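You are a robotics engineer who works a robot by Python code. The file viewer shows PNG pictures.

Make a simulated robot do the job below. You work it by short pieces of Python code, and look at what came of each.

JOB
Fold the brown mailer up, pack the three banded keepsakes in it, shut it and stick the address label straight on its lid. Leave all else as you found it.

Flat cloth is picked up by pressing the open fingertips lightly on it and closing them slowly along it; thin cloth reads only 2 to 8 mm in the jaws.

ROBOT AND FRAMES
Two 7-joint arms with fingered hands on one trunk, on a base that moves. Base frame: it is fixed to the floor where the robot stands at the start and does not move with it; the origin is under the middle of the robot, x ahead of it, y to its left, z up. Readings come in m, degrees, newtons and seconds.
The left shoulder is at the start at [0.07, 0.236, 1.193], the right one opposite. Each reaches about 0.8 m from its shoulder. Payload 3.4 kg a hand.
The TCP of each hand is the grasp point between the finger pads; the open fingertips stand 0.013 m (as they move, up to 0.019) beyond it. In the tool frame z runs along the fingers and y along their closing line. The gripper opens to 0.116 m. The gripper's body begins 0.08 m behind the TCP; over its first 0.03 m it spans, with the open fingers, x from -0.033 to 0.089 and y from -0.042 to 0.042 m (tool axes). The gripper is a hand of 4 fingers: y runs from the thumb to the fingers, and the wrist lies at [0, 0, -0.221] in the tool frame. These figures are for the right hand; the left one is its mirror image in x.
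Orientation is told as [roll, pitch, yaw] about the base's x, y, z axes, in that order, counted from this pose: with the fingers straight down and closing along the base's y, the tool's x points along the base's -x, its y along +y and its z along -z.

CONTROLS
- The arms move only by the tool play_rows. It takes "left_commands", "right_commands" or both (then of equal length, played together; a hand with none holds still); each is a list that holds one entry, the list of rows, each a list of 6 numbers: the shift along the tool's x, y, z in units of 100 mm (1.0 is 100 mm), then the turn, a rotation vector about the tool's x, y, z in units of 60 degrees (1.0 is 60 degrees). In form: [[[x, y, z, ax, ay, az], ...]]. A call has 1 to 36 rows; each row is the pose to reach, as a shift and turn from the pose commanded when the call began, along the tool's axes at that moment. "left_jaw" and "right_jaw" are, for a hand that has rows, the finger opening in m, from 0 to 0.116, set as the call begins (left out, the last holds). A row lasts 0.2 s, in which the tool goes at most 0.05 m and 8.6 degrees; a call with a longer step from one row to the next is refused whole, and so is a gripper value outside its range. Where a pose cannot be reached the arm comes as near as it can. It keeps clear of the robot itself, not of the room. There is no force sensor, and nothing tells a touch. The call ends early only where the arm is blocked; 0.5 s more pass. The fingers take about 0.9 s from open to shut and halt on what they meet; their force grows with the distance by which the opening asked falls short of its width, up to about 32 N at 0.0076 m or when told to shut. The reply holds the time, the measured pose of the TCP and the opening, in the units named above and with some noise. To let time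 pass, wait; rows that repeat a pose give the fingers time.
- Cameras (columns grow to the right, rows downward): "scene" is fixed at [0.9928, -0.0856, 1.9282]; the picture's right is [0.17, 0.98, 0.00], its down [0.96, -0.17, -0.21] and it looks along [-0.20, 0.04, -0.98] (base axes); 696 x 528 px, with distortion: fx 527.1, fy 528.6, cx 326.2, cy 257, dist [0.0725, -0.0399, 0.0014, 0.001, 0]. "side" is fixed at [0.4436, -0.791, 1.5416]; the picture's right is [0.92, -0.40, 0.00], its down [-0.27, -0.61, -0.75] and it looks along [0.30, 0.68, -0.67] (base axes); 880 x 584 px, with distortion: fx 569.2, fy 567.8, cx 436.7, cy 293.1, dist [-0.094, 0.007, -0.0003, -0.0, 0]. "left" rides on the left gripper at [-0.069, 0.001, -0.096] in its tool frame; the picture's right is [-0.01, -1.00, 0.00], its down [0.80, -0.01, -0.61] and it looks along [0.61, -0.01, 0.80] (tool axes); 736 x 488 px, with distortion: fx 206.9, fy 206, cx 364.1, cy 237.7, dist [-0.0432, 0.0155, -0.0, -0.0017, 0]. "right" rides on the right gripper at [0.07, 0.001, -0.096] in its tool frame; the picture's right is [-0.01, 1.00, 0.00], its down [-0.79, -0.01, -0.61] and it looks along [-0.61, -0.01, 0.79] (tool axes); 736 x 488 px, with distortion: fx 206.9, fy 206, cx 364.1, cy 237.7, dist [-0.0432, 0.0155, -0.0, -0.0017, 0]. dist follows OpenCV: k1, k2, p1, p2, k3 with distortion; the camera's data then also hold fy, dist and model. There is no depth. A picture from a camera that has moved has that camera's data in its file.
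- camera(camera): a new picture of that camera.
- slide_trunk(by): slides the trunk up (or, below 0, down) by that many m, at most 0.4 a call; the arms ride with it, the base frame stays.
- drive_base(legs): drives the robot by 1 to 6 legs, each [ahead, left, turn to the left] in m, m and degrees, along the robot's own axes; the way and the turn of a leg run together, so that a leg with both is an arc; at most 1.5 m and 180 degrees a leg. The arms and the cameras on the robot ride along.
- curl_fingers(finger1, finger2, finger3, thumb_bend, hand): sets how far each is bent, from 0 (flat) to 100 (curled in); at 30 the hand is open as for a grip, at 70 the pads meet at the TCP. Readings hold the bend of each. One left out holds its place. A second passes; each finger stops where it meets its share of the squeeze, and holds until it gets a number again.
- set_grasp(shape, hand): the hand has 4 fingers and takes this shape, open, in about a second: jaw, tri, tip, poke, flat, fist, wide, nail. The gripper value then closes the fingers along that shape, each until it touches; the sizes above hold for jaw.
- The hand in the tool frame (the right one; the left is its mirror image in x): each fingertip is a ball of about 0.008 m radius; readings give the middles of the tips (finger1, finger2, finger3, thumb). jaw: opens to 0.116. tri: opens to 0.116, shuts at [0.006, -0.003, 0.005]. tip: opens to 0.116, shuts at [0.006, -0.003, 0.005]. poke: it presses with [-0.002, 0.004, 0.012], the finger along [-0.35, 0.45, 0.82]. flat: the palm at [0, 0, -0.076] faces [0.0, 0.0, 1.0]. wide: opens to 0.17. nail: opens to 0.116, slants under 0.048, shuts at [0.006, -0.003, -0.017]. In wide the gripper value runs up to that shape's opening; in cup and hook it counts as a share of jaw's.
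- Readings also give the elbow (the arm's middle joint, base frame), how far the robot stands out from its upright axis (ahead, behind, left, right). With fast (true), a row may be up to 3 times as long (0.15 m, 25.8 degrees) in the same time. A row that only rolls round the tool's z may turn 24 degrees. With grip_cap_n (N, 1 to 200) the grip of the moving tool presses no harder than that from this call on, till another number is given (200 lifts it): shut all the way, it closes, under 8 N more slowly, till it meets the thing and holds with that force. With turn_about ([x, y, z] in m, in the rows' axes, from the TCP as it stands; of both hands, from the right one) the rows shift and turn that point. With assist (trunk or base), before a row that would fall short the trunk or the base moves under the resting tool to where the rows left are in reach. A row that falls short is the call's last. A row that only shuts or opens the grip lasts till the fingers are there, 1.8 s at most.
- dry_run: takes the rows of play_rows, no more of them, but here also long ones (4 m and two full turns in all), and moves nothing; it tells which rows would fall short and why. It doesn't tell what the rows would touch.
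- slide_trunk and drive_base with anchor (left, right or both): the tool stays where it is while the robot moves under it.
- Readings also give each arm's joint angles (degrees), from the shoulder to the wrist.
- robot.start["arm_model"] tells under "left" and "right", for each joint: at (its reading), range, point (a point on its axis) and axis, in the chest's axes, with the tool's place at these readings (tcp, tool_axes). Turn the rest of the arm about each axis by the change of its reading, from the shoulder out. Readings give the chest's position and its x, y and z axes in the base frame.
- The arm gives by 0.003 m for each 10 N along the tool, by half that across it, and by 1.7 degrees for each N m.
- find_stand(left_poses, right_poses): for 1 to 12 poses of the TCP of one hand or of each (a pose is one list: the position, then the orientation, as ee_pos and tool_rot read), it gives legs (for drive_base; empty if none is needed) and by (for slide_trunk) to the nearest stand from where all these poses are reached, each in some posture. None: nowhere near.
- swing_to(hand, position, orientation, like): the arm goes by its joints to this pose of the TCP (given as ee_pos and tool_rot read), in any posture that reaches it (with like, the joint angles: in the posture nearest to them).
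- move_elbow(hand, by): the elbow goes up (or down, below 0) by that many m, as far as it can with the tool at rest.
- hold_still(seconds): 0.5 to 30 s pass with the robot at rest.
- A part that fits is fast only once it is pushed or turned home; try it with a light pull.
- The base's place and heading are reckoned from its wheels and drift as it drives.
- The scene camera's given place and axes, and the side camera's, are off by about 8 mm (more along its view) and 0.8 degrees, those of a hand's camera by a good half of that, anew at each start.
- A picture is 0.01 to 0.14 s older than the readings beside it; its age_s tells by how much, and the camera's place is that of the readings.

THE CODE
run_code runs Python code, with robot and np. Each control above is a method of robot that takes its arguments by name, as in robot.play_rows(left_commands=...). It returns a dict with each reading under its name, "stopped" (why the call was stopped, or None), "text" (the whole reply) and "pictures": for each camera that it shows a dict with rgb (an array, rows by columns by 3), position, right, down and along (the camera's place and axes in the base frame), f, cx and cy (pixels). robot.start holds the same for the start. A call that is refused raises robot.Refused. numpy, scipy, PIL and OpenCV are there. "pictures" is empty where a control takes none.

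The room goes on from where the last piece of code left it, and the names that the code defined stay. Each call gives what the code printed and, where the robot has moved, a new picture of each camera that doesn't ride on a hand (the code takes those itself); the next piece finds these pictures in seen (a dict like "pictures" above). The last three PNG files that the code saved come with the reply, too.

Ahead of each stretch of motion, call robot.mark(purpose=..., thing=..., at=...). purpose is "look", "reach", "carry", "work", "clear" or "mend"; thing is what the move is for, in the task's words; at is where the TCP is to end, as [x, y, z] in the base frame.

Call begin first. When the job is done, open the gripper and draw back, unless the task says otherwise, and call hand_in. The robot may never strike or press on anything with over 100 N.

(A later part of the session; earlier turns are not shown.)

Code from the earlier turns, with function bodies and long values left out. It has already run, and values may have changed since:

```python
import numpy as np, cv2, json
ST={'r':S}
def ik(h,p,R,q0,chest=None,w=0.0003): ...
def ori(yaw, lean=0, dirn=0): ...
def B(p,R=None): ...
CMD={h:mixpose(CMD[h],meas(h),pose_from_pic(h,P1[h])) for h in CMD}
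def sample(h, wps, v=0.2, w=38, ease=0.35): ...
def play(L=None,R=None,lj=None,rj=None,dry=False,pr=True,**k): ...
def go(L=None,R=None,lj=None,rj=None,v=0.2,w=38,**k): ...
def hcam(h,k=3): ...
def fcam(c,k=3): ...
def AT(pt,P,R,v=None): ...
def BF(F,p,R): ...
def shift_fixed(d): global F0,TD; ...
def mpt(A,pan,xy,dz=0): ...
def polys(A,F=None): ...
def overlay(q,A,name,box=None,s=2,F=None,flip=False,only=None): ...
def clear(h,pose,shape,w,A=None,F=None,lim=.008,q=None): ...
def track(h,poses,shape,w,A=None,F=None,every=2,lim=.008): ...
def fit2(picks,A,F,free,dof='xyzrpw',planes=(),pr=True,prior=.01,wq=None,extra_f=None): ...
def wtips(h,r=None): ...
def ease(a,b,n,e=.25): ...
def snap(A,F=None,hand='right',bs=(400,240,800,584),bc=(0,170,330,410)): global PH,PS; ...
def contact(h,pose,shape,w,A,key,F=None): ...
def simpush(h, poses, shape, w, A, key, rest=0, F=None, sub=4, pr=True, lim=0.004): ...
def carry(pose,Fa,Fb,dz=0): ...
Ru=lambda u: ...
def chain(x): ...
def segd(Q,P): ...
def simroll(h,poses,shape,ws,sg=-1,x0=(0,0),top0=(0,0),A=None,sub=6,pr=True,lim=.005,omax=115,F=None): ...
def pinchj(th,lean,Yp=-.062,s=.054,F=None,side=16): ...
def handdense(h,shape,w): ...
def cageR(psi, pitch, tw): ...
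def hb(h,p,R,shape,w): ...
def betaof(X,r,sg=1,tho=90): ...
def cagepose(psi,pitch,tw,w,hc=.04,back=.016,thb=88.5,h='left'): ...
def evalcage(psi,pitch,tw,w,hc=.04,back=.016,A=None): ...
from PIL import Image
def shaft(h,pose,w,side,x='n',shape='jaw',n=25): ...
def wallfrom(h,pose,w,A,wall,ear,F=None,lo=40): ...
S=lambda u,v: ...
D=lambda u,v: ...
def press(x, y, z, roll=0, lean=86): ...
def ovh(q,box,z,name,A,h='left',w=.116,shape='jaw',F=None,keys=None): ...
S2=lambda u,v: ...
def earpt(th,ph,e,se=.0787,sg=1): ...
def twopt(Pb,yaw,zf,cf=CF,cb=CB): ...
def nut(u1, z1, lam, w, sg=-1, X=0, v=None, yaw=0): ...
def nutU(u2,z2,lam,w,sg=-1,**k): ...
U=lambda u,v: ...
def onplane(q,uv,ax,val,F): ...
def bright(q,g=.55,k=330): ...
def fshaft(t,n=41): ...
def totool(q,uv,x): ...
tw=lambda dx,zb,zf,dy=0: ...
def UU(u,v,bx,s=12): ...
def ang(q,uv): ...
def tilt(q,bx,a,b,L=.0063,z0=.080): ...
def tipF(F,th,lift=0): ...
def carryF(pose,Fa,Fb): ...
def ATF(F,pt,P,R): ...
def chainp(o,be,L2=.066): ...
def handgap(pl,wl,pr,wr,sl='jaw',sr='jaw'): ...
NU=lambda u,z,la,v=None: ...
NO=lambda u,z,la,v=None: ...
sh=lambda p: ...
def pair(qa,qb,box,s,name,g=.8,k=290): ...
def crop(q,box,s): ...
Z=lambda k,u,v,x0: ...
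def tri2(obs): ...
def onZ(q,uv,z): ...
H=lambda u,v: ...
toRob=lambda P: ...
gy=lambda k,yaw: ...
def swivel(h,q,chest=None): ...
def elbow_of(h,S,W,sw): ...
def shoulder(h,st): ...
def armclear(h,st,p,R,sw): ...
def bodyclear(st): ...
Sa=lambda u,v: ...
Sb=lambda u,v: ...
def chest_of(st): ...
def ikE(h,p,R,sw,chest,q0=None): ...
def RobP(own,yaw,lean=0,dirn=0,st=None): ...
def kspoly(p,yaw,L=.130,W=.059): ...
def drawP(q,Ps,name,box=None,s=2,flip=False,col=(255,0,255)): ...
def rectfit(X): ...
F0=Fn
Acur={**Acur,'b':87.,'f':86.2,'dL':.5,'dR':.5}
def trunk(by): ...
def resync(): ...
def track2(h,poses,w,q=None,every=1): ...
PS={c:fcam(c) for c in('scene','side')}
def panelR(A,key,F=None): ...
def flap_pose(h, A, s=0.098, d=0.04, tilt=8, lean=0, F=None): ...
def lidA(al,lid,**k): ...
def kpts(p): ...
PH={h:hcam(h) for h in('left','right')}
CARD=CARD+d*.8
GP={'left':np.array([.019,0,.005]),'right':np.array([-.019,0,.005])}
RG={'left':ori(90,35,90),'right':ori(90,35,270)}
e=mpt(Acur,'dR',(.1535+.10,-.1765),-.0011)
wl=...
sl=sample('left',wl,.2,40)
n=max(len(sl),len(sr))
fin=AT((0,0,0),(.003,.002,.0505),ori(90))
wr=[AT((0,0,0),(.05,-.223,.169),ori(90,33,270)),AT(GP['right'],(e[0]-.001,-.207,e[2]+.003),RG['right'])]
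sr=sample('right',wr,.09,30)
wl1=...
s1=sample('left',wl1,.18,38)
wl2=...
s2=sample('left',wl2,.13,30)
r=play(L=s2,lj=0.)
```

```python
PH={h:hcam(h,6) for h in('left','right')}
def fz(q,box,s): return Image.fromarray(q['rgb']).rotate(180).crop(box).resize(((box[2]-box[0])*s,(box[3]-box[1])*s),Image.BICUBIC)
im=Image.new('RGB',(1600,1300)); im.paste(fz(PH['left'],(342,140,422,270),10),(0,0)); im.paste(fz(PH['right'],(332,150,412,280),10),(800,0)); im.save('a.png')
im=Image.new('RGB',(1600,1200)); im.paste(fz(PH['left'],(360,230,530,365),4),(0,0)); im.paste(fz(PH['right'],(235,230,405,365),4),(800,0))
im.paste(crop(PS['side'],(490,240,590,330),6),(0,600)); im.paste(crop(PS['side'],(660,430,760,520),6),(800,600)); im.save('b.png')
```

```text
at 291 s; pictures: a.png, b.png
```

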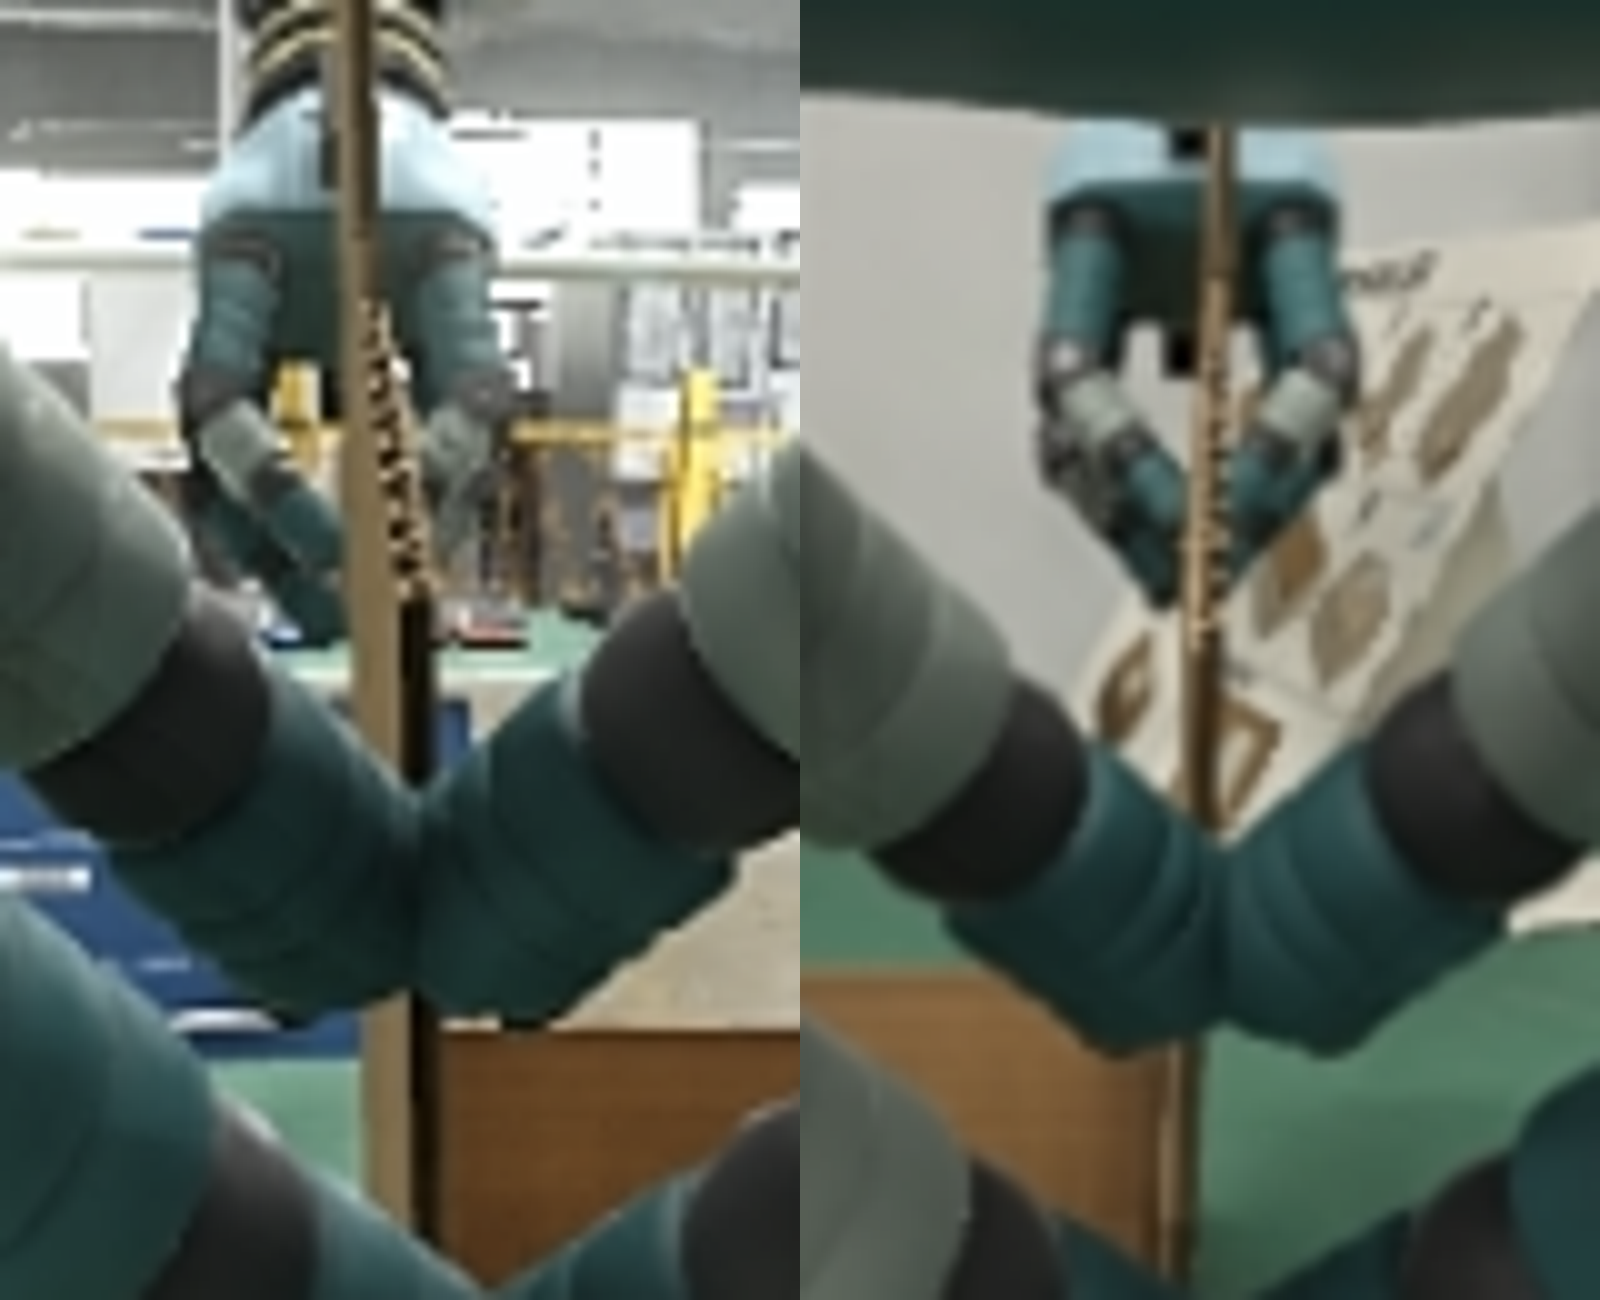

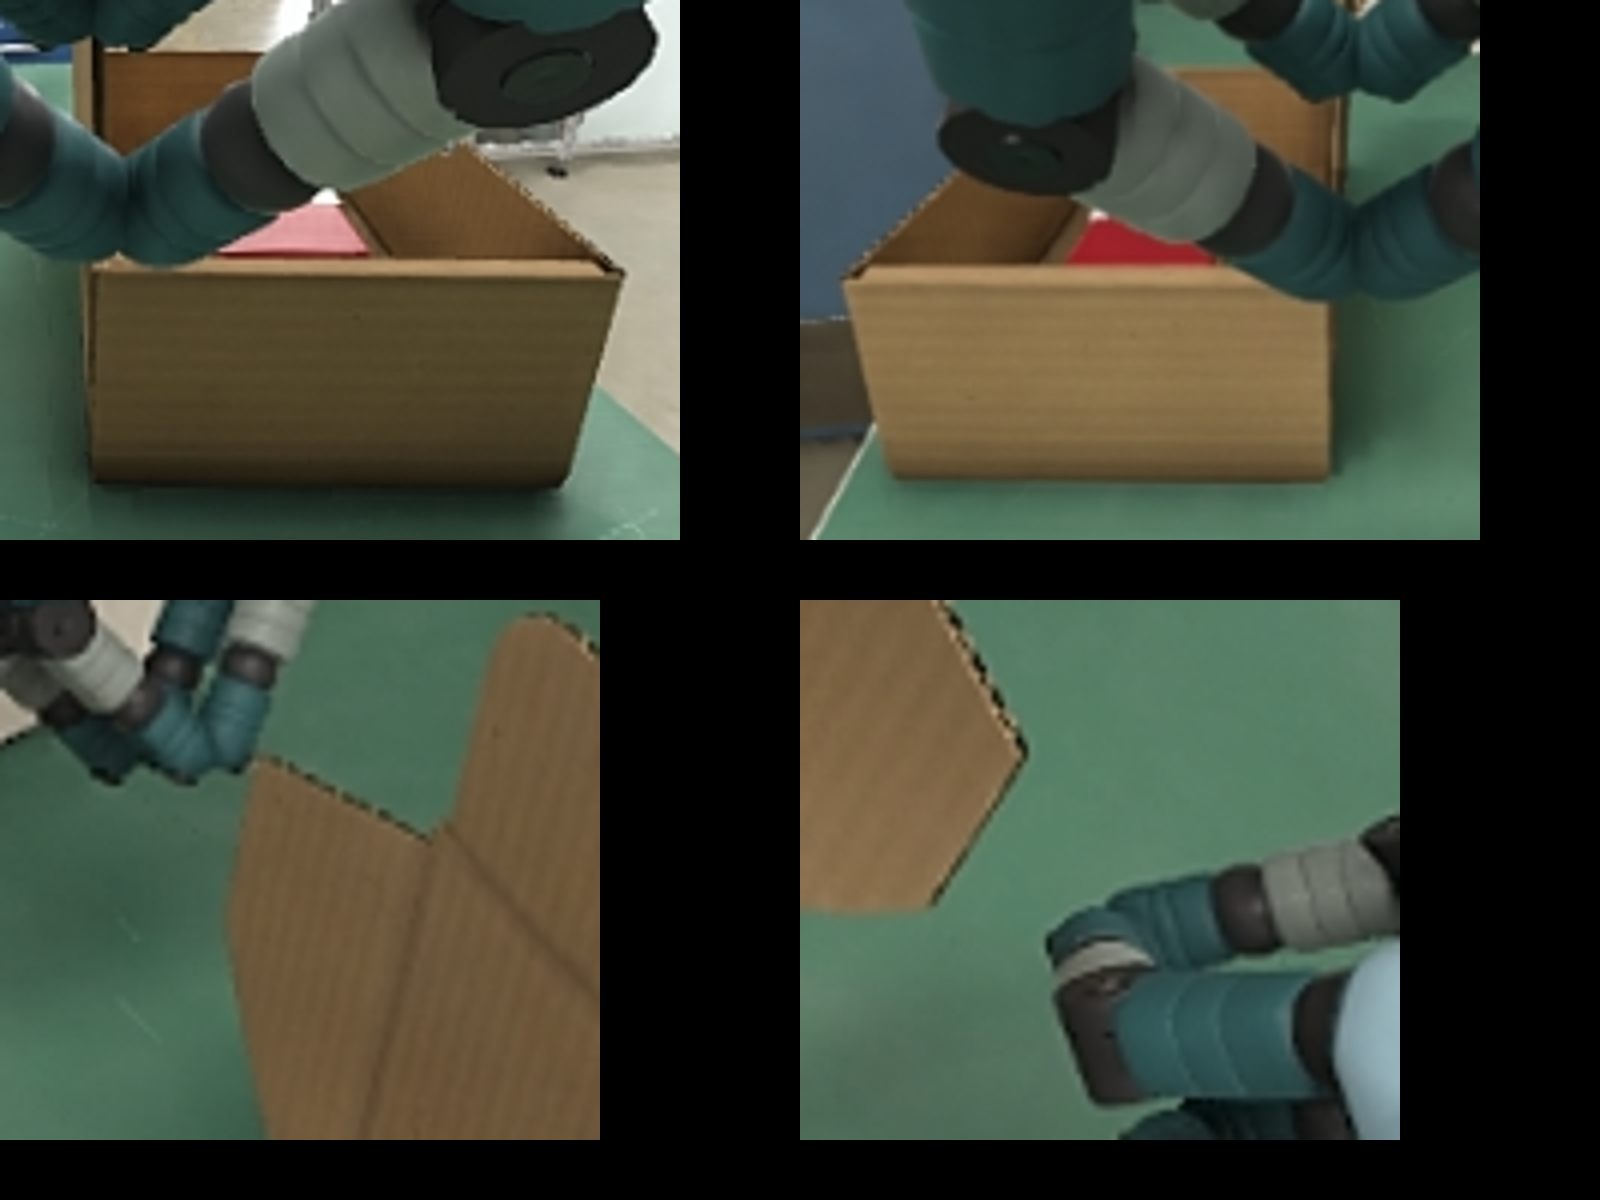

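```python
def uz(u,v,box,s,x0=0,y0=0): return (735-(box[0]+(u-x0+.5)/s-.5),487-(box[1]+(v-y0+.5)/s-.5))
qL,qR=PH['left'],PH['right']; bL=(342,140); bR=(332,150); cL=(360,230); cR=(235,230)
EL=((.22,.1765),(.271,.1765)); ER=((.22,-.1765),(.271,-.1765))
pkL=[(qL,uz(417,602,bL,10),'dL',(.271,.1765),-.0011),(qL,uz(417,760,bL,10),'dL',EL,-.0011),(qL,uz(372,290,bL,10),'dL',(.295,.107),-.0011),(qL,uz(360,50,bL,10),'tuck',((.302,.103),(.356,.103)),-.0011),
 (qL,uz(92,484,cL,4),'oL',(.077,.1175),-.0022),(qL,uz(562,488,cL,4),'oL',(-.077,.1175),-.0022),(qL,uz(97,272,cL,4),'oL',(.077,.1975),-.0022),(qL,uz(620,277,cL,4),'oL',(-.077,.1975),-.0022)]
pkR=[(qR,uz(1207,635,bR,10,800),'dR',(.271,-.1765),-.0011),(qR,uz(1202,790,bR,10,800),'dR',ER,-.0011),(qR,uz(1215,280,bR,10,800),'dR',(.295,-.107),-.0011),(qR,uz(1222,150,bR,10,800),'tuck',((.302,-.103),(.356,-.103)),-.0011),
 (qR,uz(1328,479,cR,4,800),'oR',(.077,-.1175),-.0022),(qR,uz(893,478,cR,4,800),'oR',(-.077,-.1175),-.0022),(qR,uz(848,284,cR,4,800),'oR',(-.077,-.1975),-.0022)]
Fa,Aa=fit2(pkL,Acur,F0,['dL','lid'],'xyz'); print((F0[1].T@(Fa[0]-F0[0])*1e3).round(1))
Fb,Ab=fit2(pkR,Acur,F0,['dR','lid'],'xyz'); print((F0[1].T@(Fb[0]-F0[0])*1e3).round(1))
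Fc,Ac=fit2(pkL+pkR,Acur,F0,['dL','dR','lid'],'xyzw'); print((F0[1].T@(Fc[0]-F0[0])*1e3).round(1))
for h,q,Fx,Ax,k,sg in(('left',qL,Fa,Aa,'dL',1),('right',qR,Fb,Ab,'dR',-1)):
    p,R=q['pose']; g=p+R@GP[h]; E=BF(Fx,mpt(Ax,k,(.2535,sg*.1765),-.0011),np.eye(3))[0]; gc=CMD[h][0]+CMD[h][1]@GP[h]
    print(h,'groove',(F0[1].T@(g-F0[0])).round(4),'cmd',(F0[1].T@(gc-F0[0])).round(4),'edge',(F0[1].T@(E-F0[0])).round(4),'edge-groove',(F0[1].T@(E-g)).round(4))
```

```text
pose [ 0.7516 -0.4426  0.8207] [ 0.    0.   -1.21] {'dL': 1.4, 'lid': 0.9} res [0.3 0.1 2.  0.6 0.6 0.4 0.4 0.7] []
[-0.8  3.3 -1.8]
pose [ 0.7532 -0.4432  0.8233] [ 0.    0.   -1.21] {'dR': 1.2, 'lid': 1.6} res [0.3 0.1 5.1 0.3 1.3 0.4 1.7] []
[0.8 2.6 0.8]
pose [ 0.7522 -0.4415  0.8217] [ 0.    0.   -1.17] {'dL': 1.2, 'dR': 1.2, 'lid': 1.2} res [1.6 0.  0.8 1.  0.9 0.6 0.7 1.1 1.4 0.  6.7 0.  0.7 0.3 1.3] []
[-0.3  4.3 -0.8]
left groove [0.0822 0.206  0.1769] cmd [0.0846 0.205  0.1786] edge [0.0821 0.1798 0.1758] edge-groove [-0.     -0.0262 -0.0011]
right groove [ 0.0843 -0.2044  0.1785] cmd [ 0.0836 -0.207   0.1806] edge [ 0.0826 -0.1739  0.1785] edge-groove [-0.0017  0.0305 -0.    ]
at 291 s; pictures: none, as the robot has not moved
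```

```python
d=F0[1]@[0,.003,0]; shift_fixed(d); CARD=CARD+d
Acur={**Acur,'dL':1.3,'dR':1.2,'lid':1.2}; PP=polys(Acur,F0); LID=[PP[k] for k in('lid','tuck','dL','dR')]
OG={'left':np.array([-.002,.001,-.0015]),'right':np.array([.0005,.002,-.002])}
def GPose(h,X,Y,Z,R=None):
    sg=1 if h=='left' else -1; return AT(GP[h],np.array([X,sg*Y,Z])-OG[h],RG[h] if R is None else R)
Xe=.0823; Z0=.178
W={h:[GPose(h,Xe+.002,.192,Z0)+(.05,),GPose(h,Xe,.1836,Z0)+(.025,),GPose(h,Xe-.007,.1805,Z0)+(.02,)] for h in OG}
robot.mark(purpose='work',thing='dust flaps of the mailer lid',at=[float(x) for x in W['left'][-1][0]])
sl,sr=sample('left',W['left']),sample('right',W['right']); print(len(sl),len(sr))
r=play(sl,sr)
def two(A,F=None,name='b.png',only=None,box=(200,120,540,380),s=2.3):
    global PH,PS
    PH={h:hcam(h) for h in('left','right')}; PS={c:fcam(c) for c in('scene','side')}; F=F or F0
    bx=(736-box[2],488-box[3],736-box[0],488-box[1]); ims=[overlay(PH[h],A,None,bx,s,F,True,only) for h in('left','right')]
    im=Image.new('RGB',(ims[0].width*2,ims[0].height)); im.paste(ims[0],(0,0)); im.paste(ims[1],(ims[0].width,0)); im.save(name)
    overlay(PS['side'],A,'a.png',(400,200,800,584),3,F=F,only=only); overlay(PS['scene'],A,'c.png',(0,170,330,410),4,F=F,only=only)
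two(Acur,only=['lid','tuck','dL','dR','base'])
```

```text
7 8
left B [0.0757 0.1999 0.173 ] err mm [-1.6  2.   0.3] rot [0.3 0.2 0.2] open 0.0 q [  90.   62. -113.  100.  -59.   50.   20.]
right B [ 0.0755 -0.1997  0.1704] err mm [ 0.7  1.2 -2.8] rot [-0.1  0.1 -0. ] open 0.0 q [  92.   64. -115.   97.  -55.   52.   14.]
t 293.2 stopped None
at 293 s; pictures: scene, side, b.png, a.png, c.png
```

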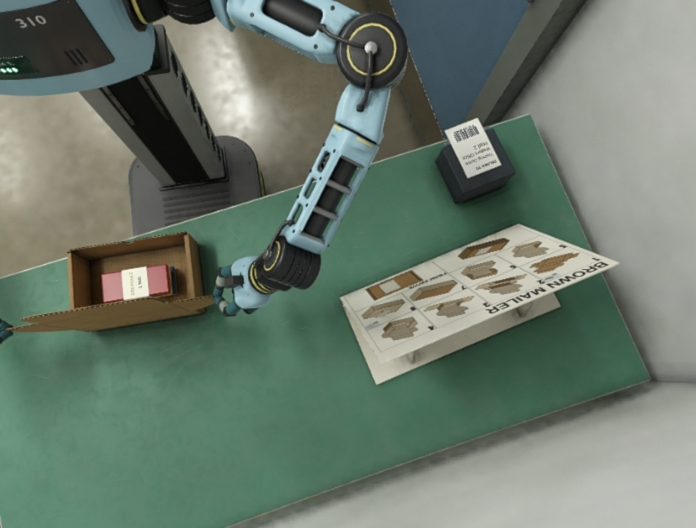

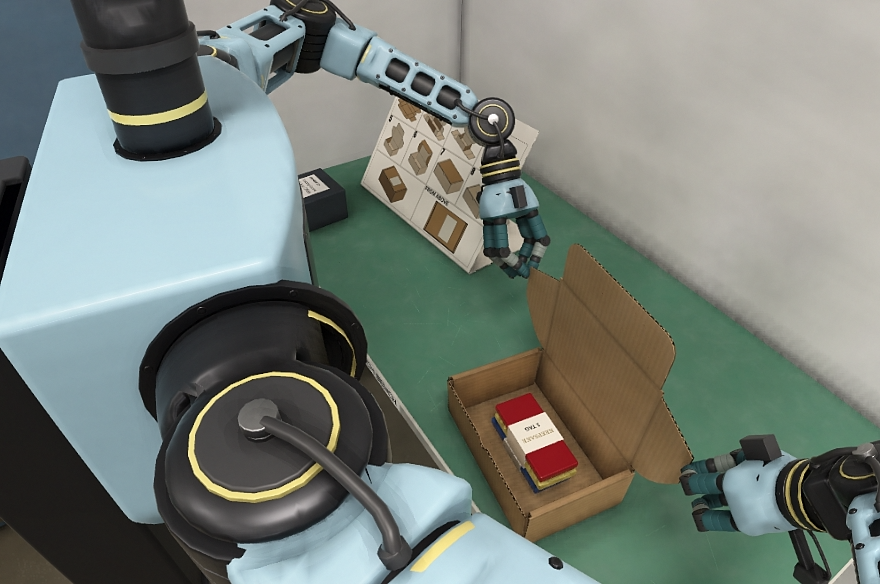

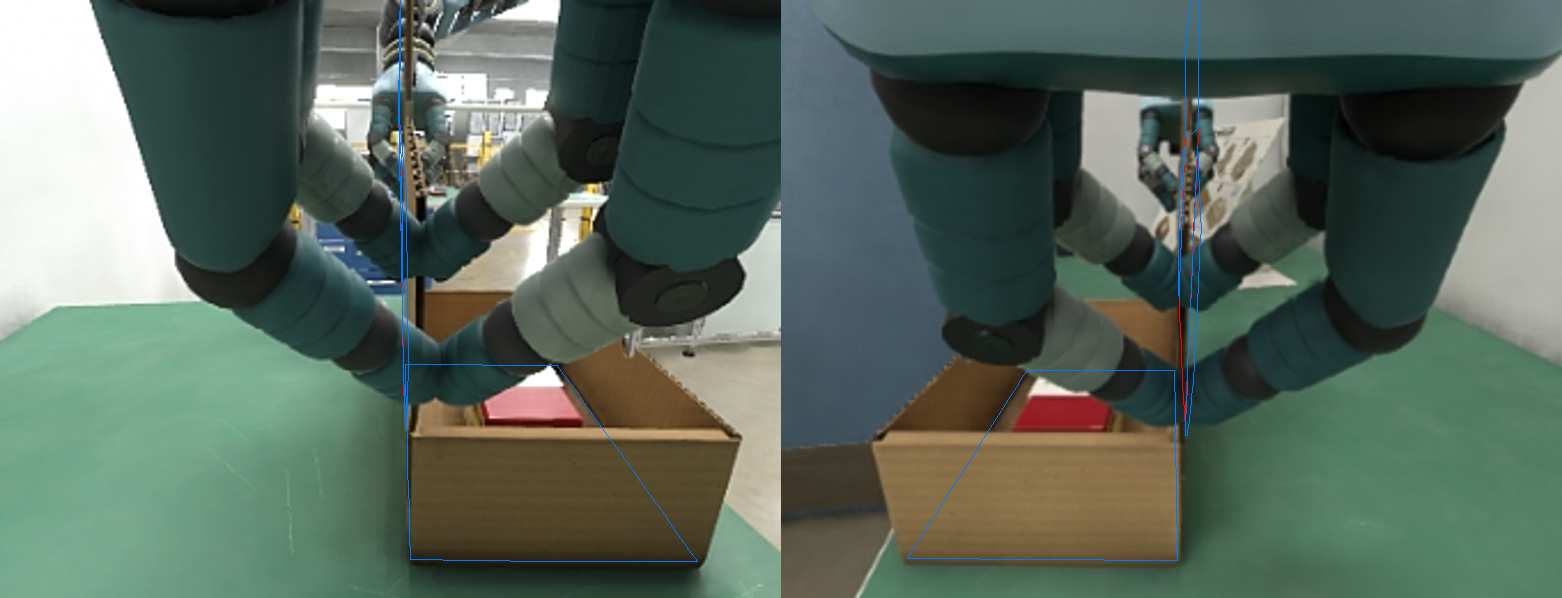

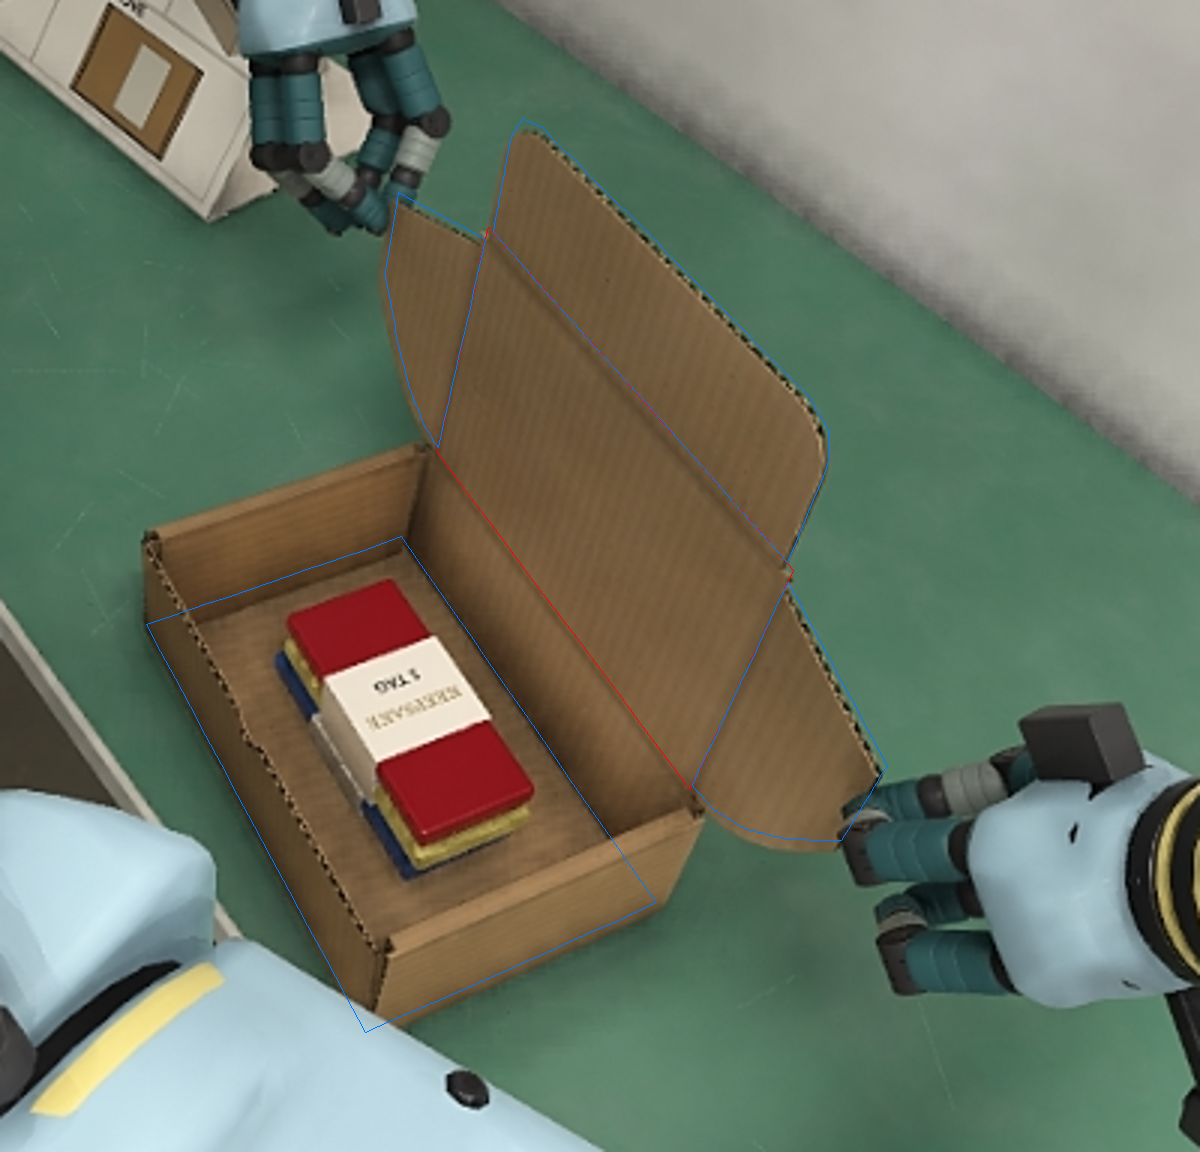

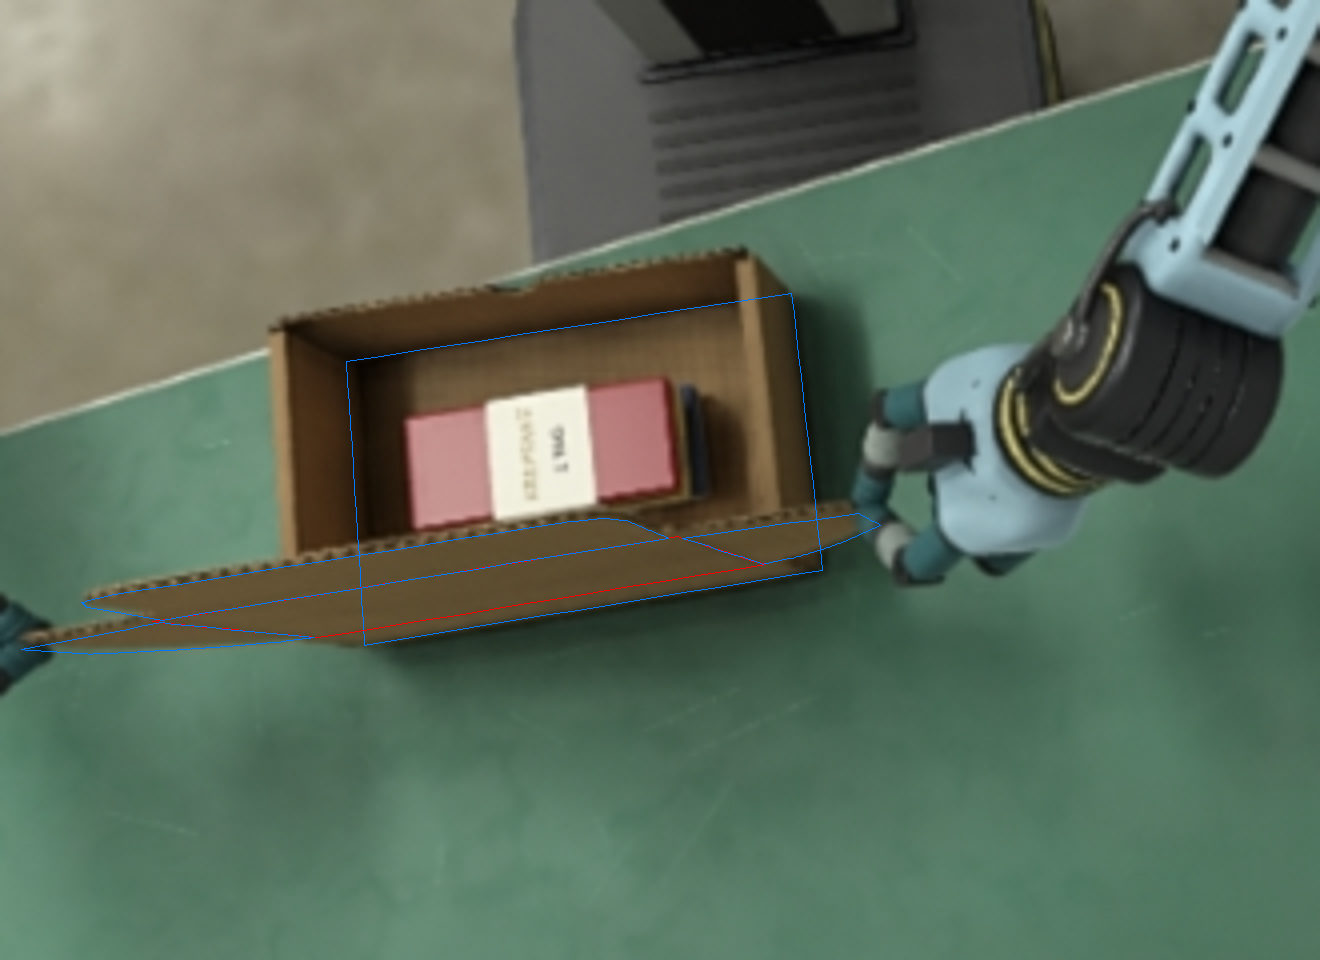

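```python
print(r['left_fingertips'],r['right_fingertips'])
W={h:[GPose(h,Xe-.019,.1763,Z0)+(.025,)] for h in OG}
r=go(W['left'],W['right'])
print(r['left_fingertips'],r['right_fingertips'])
two({**Acur,'dL':20,'dR':20,'lid':0},only=['lid','tuck','dL','dR','base'])
```

```text
[[-0.019, 0.0059, 0.0048], [0.0191, 0.0027, 0.0038], [0.0192, -0.0061, 0.0045], [-0.0199, -0.0037, 0.0035]] [[0.0192, 0.006, 0.004], [-0.0191, 0.0035, 0.0037], [-0.0193, -0.0039, 0.0043], [0.019, -0.0042, 0.0041]]
left B [0.065  0.1965 0.1731] err mm [-0.3  2.7  0.4] rot [0.3 0.2 0.3] open 0.0 q [  91.   64. -114.  103.  -60.   49.   22.]
right B [ 0.0625 -0.1951  0.1708] err mm [-0.3  1.7 -2.4] rot [-0.1  0.1 -0. ] open 0.0 q [  92.   65. -116.  100.  -57.   51.   15.]
t 295.0 stopped None
[[-0.0189, 0.0066, 0.0053], [0.0191, 0.0031, 0.004], [0.0192, -0.0061, 0.0045], [-0.0193, -0.0051, 0.0046]] [[0.0192, 0.006, 0.004], [-0.0191, 0.0035, 0.0037], [-0.0193, -0.0039, 0.0043], [0.019, -0.0042, 0.0041]]
at 297 s; pictures: scene, side, b.png, a.png, c.png
```

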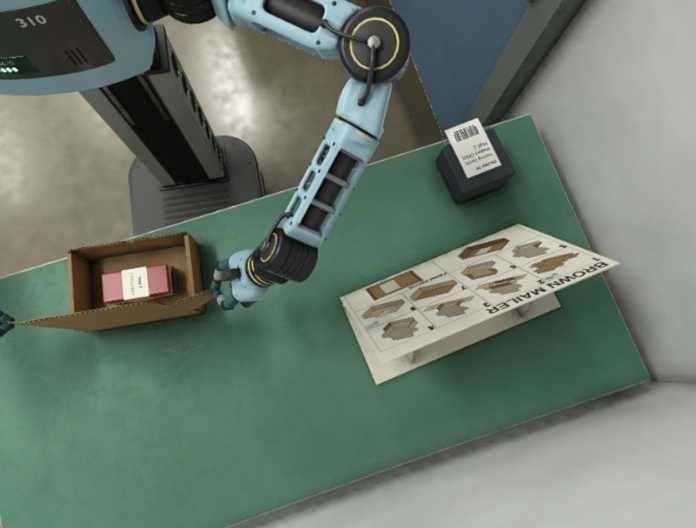

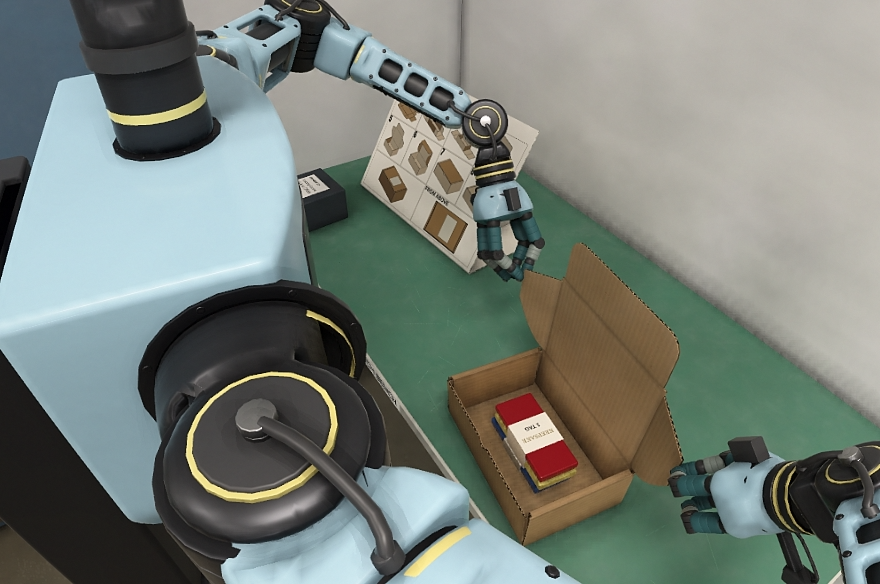

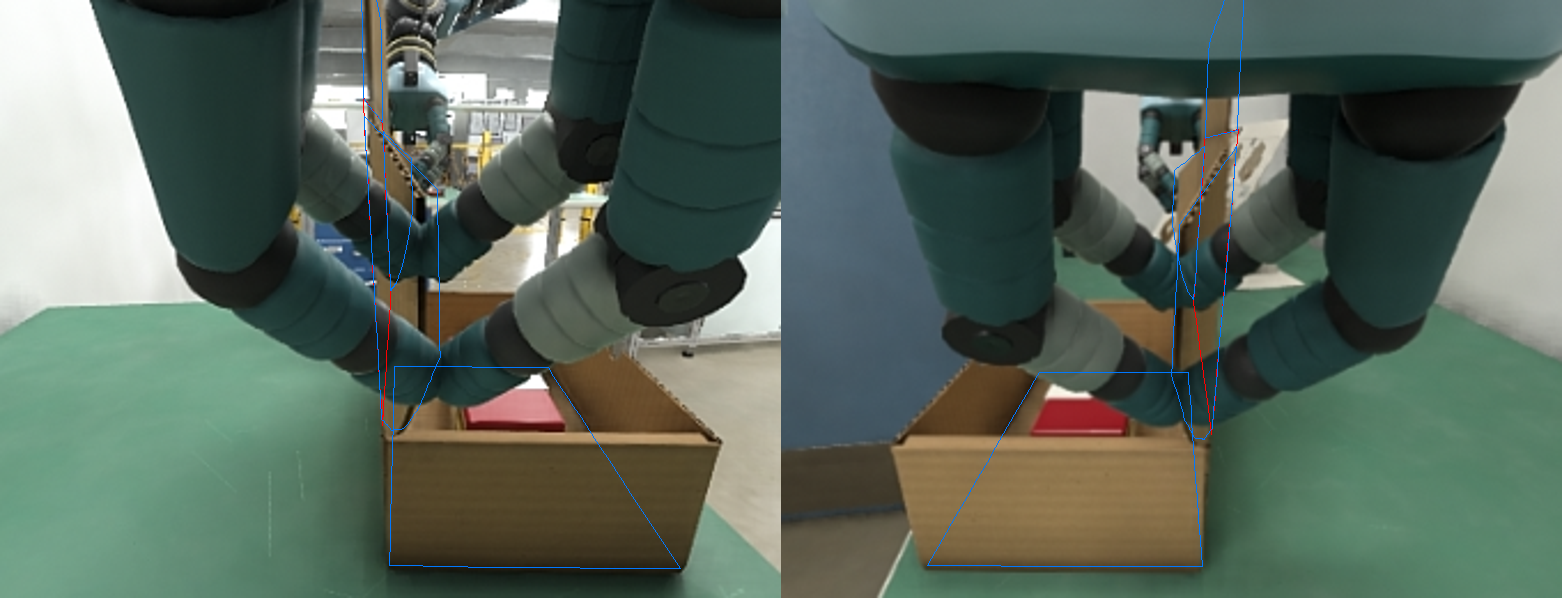

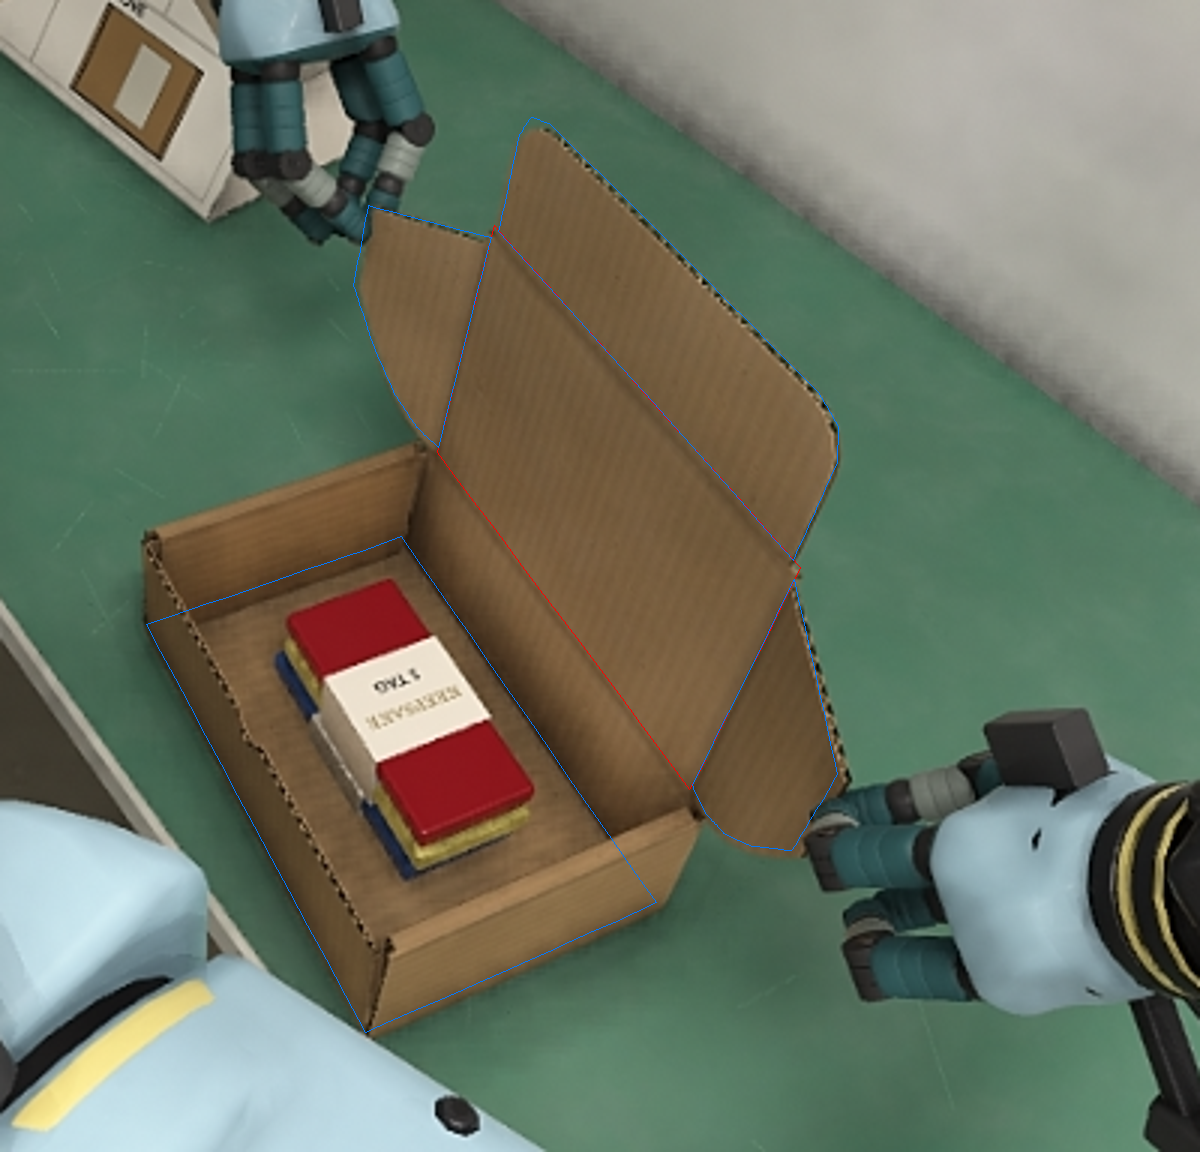

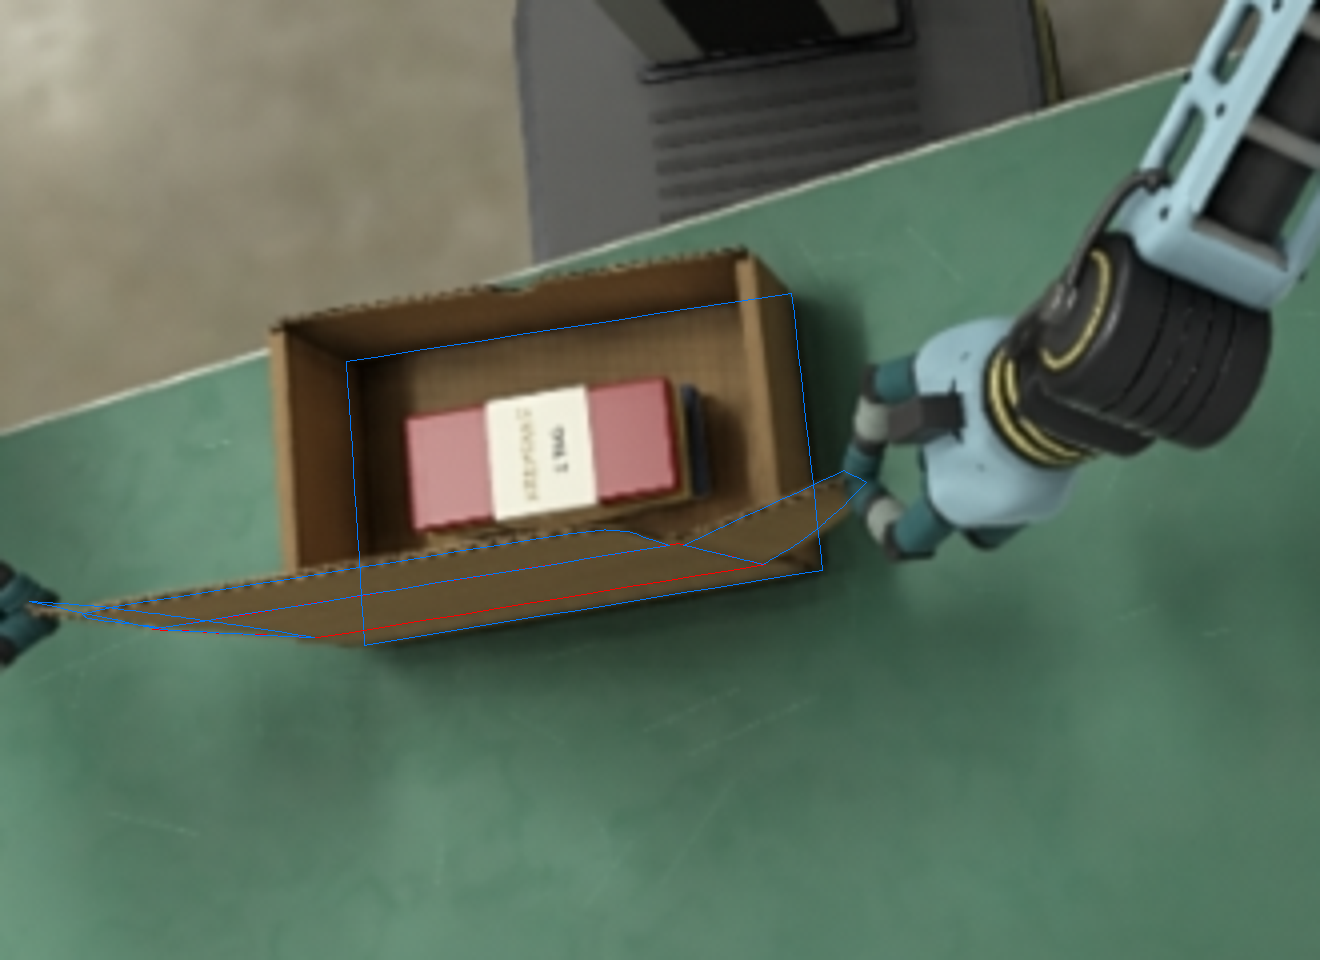

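```python
def gpt(al,lid,s=.10):
    a=np.radians(al)
    if al<=55: u,v=.0695*np.cos(a)+.004,.0695*np.sin(a)
    else:
        d=.0695-.007*np.radians(al-55); u=d*np.cos(a)+.0076*np.sin(a); v=d*np.sin(a)-.0076*np.cos(a)+.005
        k=max(0,1-(al-55)/20); u-=k*.0022; v-=k*.0006
    return mpt({**Acur,'lid':lid},'lid',(.1535+s,.107+u),v-.0011)
for al in(16.5,55,56,75,90,103): print(al,gpt(al,.5).round(4))
seq=[(30,.5),(45,.5),(60,1),(75,1.5),(90,2),(103,3)]
W={h:[GPose(h,*gpt(*x)) for x in seq] for h in OG}
for h in W:
    q=ST['r'][h+'_joint angles']
    for x,p in zip(seq,W[h]):
        q,e_,a_=ik(h,*p,q); print(h,x,q.round(0),clear(h,p,'jaw',0.,lidA(*x),F0,lim=.008,q=q),contact(h,p,'jaw',0.,lidA(*x),'dL' if h=='left' else 'dR')[2].round(3))
```

```text
16.5 [0.0655 0.1776 0.1784]
55 [0.0284 0.1509 0.18  ]
56 [0.0276 0.15   0.1801]
75 [0.0175 0.1317 0.1805]
90 [0.0151 0.1146 0.1806]
103 [0.0166 0.1001 0.1805]
left (30, 0.5) [  91.   64. -114.  106.  -61.   48.   23.] ['dL:tip+n -3'] [0.255 0.182 0.003]
left (45, 0.5) [  92.   65. -115.  110.  -64.   46.   27.] ['dL:tip+n -3'] [0.255 0.182 0.001]
left (60, 1) [  92.   65. -116.  113.  -67.   44.   31.] ['dL:tip+n -3'] [ 0.255  0.183 -0.001]
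left (75, 1.5) [  93.   64. -117.  115.  -69.   42.   35.] ['dL:tip+n -1'] [ 0.255  0.183 -0.004]
left (90, 2) [  93.   61. -117.  116.  -72.   40.   39.] ['dL:tip-n -2'] [ 0.255  0.166 -0.007]
left (103, 3) [  93.   59. -118.  116.  -73.   39.   42.] ['dL:tip-n -4'] [ 0.255  0.165 -0.005]
right (30, 0.5) [  93.   67. -116.  104.  -58.   50.   17.] ['dR:tip+n 1'] [ 0.255 -0.185  0.003]
right (45, 0.5) [  93.   68. -117.  108.  -61.   48.   21.] ['dR:tip+n 1'] [ 0.255 -0.186  0.001]
right (60, 1) [  94.   68. -118.  112.  -63.   46.   25.] ['dR:tip-n 1'] [ 0.256 -0.173 -0.01 ]
right (75, 1.5) [  94.   67. -119.  114.  -66.   44.   28.] ['dR:tip-n 1'] [ 0.256 -0.171 -0.01 ]
right (90, 2) [  94.   65. -119.  115.  -68.   43.   32.] ['dR:tip-n 1'] [ 0.256 -0.169 -0.01 ]
right (103, 3) [  94.   63. -119.  116.  -69.   41.   35.] ['dR:tip-n -0'] [ 0.255 -0.167 -0.009]
at 297 s; pictures: none, as the robot has not moved
```

```python
r=go(W['left'],W['right'],v=.05)
print(r['left_fingertips'],r['right_fingertips'])
two(lidA(103,3),only=['lid','tuck','dL','dR','base'])
```

```text
left B [0.012  0.1193 0.1746] err mm [-2.2  1.8  2.2] rot [0.3 0.2 0.2] open 0.0 q [  95.   59. -119.  118.  -74.   39.   44.]
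right B [ 0.012  -0.1189  0.1715] err mm [ 0.3  1.6 -1.4] rot [-0.1  0.2  0. ] open 0.0 q [  93.   63. -118.  116.  -70.   41.   36.]
t 302.6 stopped None
[[-0.0192, 0.0062, 0.0058], [0.019, 0.0017, 0.0037], [0.0185, -0.0046, 0.0046], [-0.018, -0.0037, 0.0042]] [[0.0192, 0.006, 0.004], [-0.0191, 0.0035, 0.0037], [-0.0185, -0.003, 0.0042], [0.0192, -0.0044, 0.0043]]
at 303 s; pictures: scene, side, b.png, a.png, c.png
```

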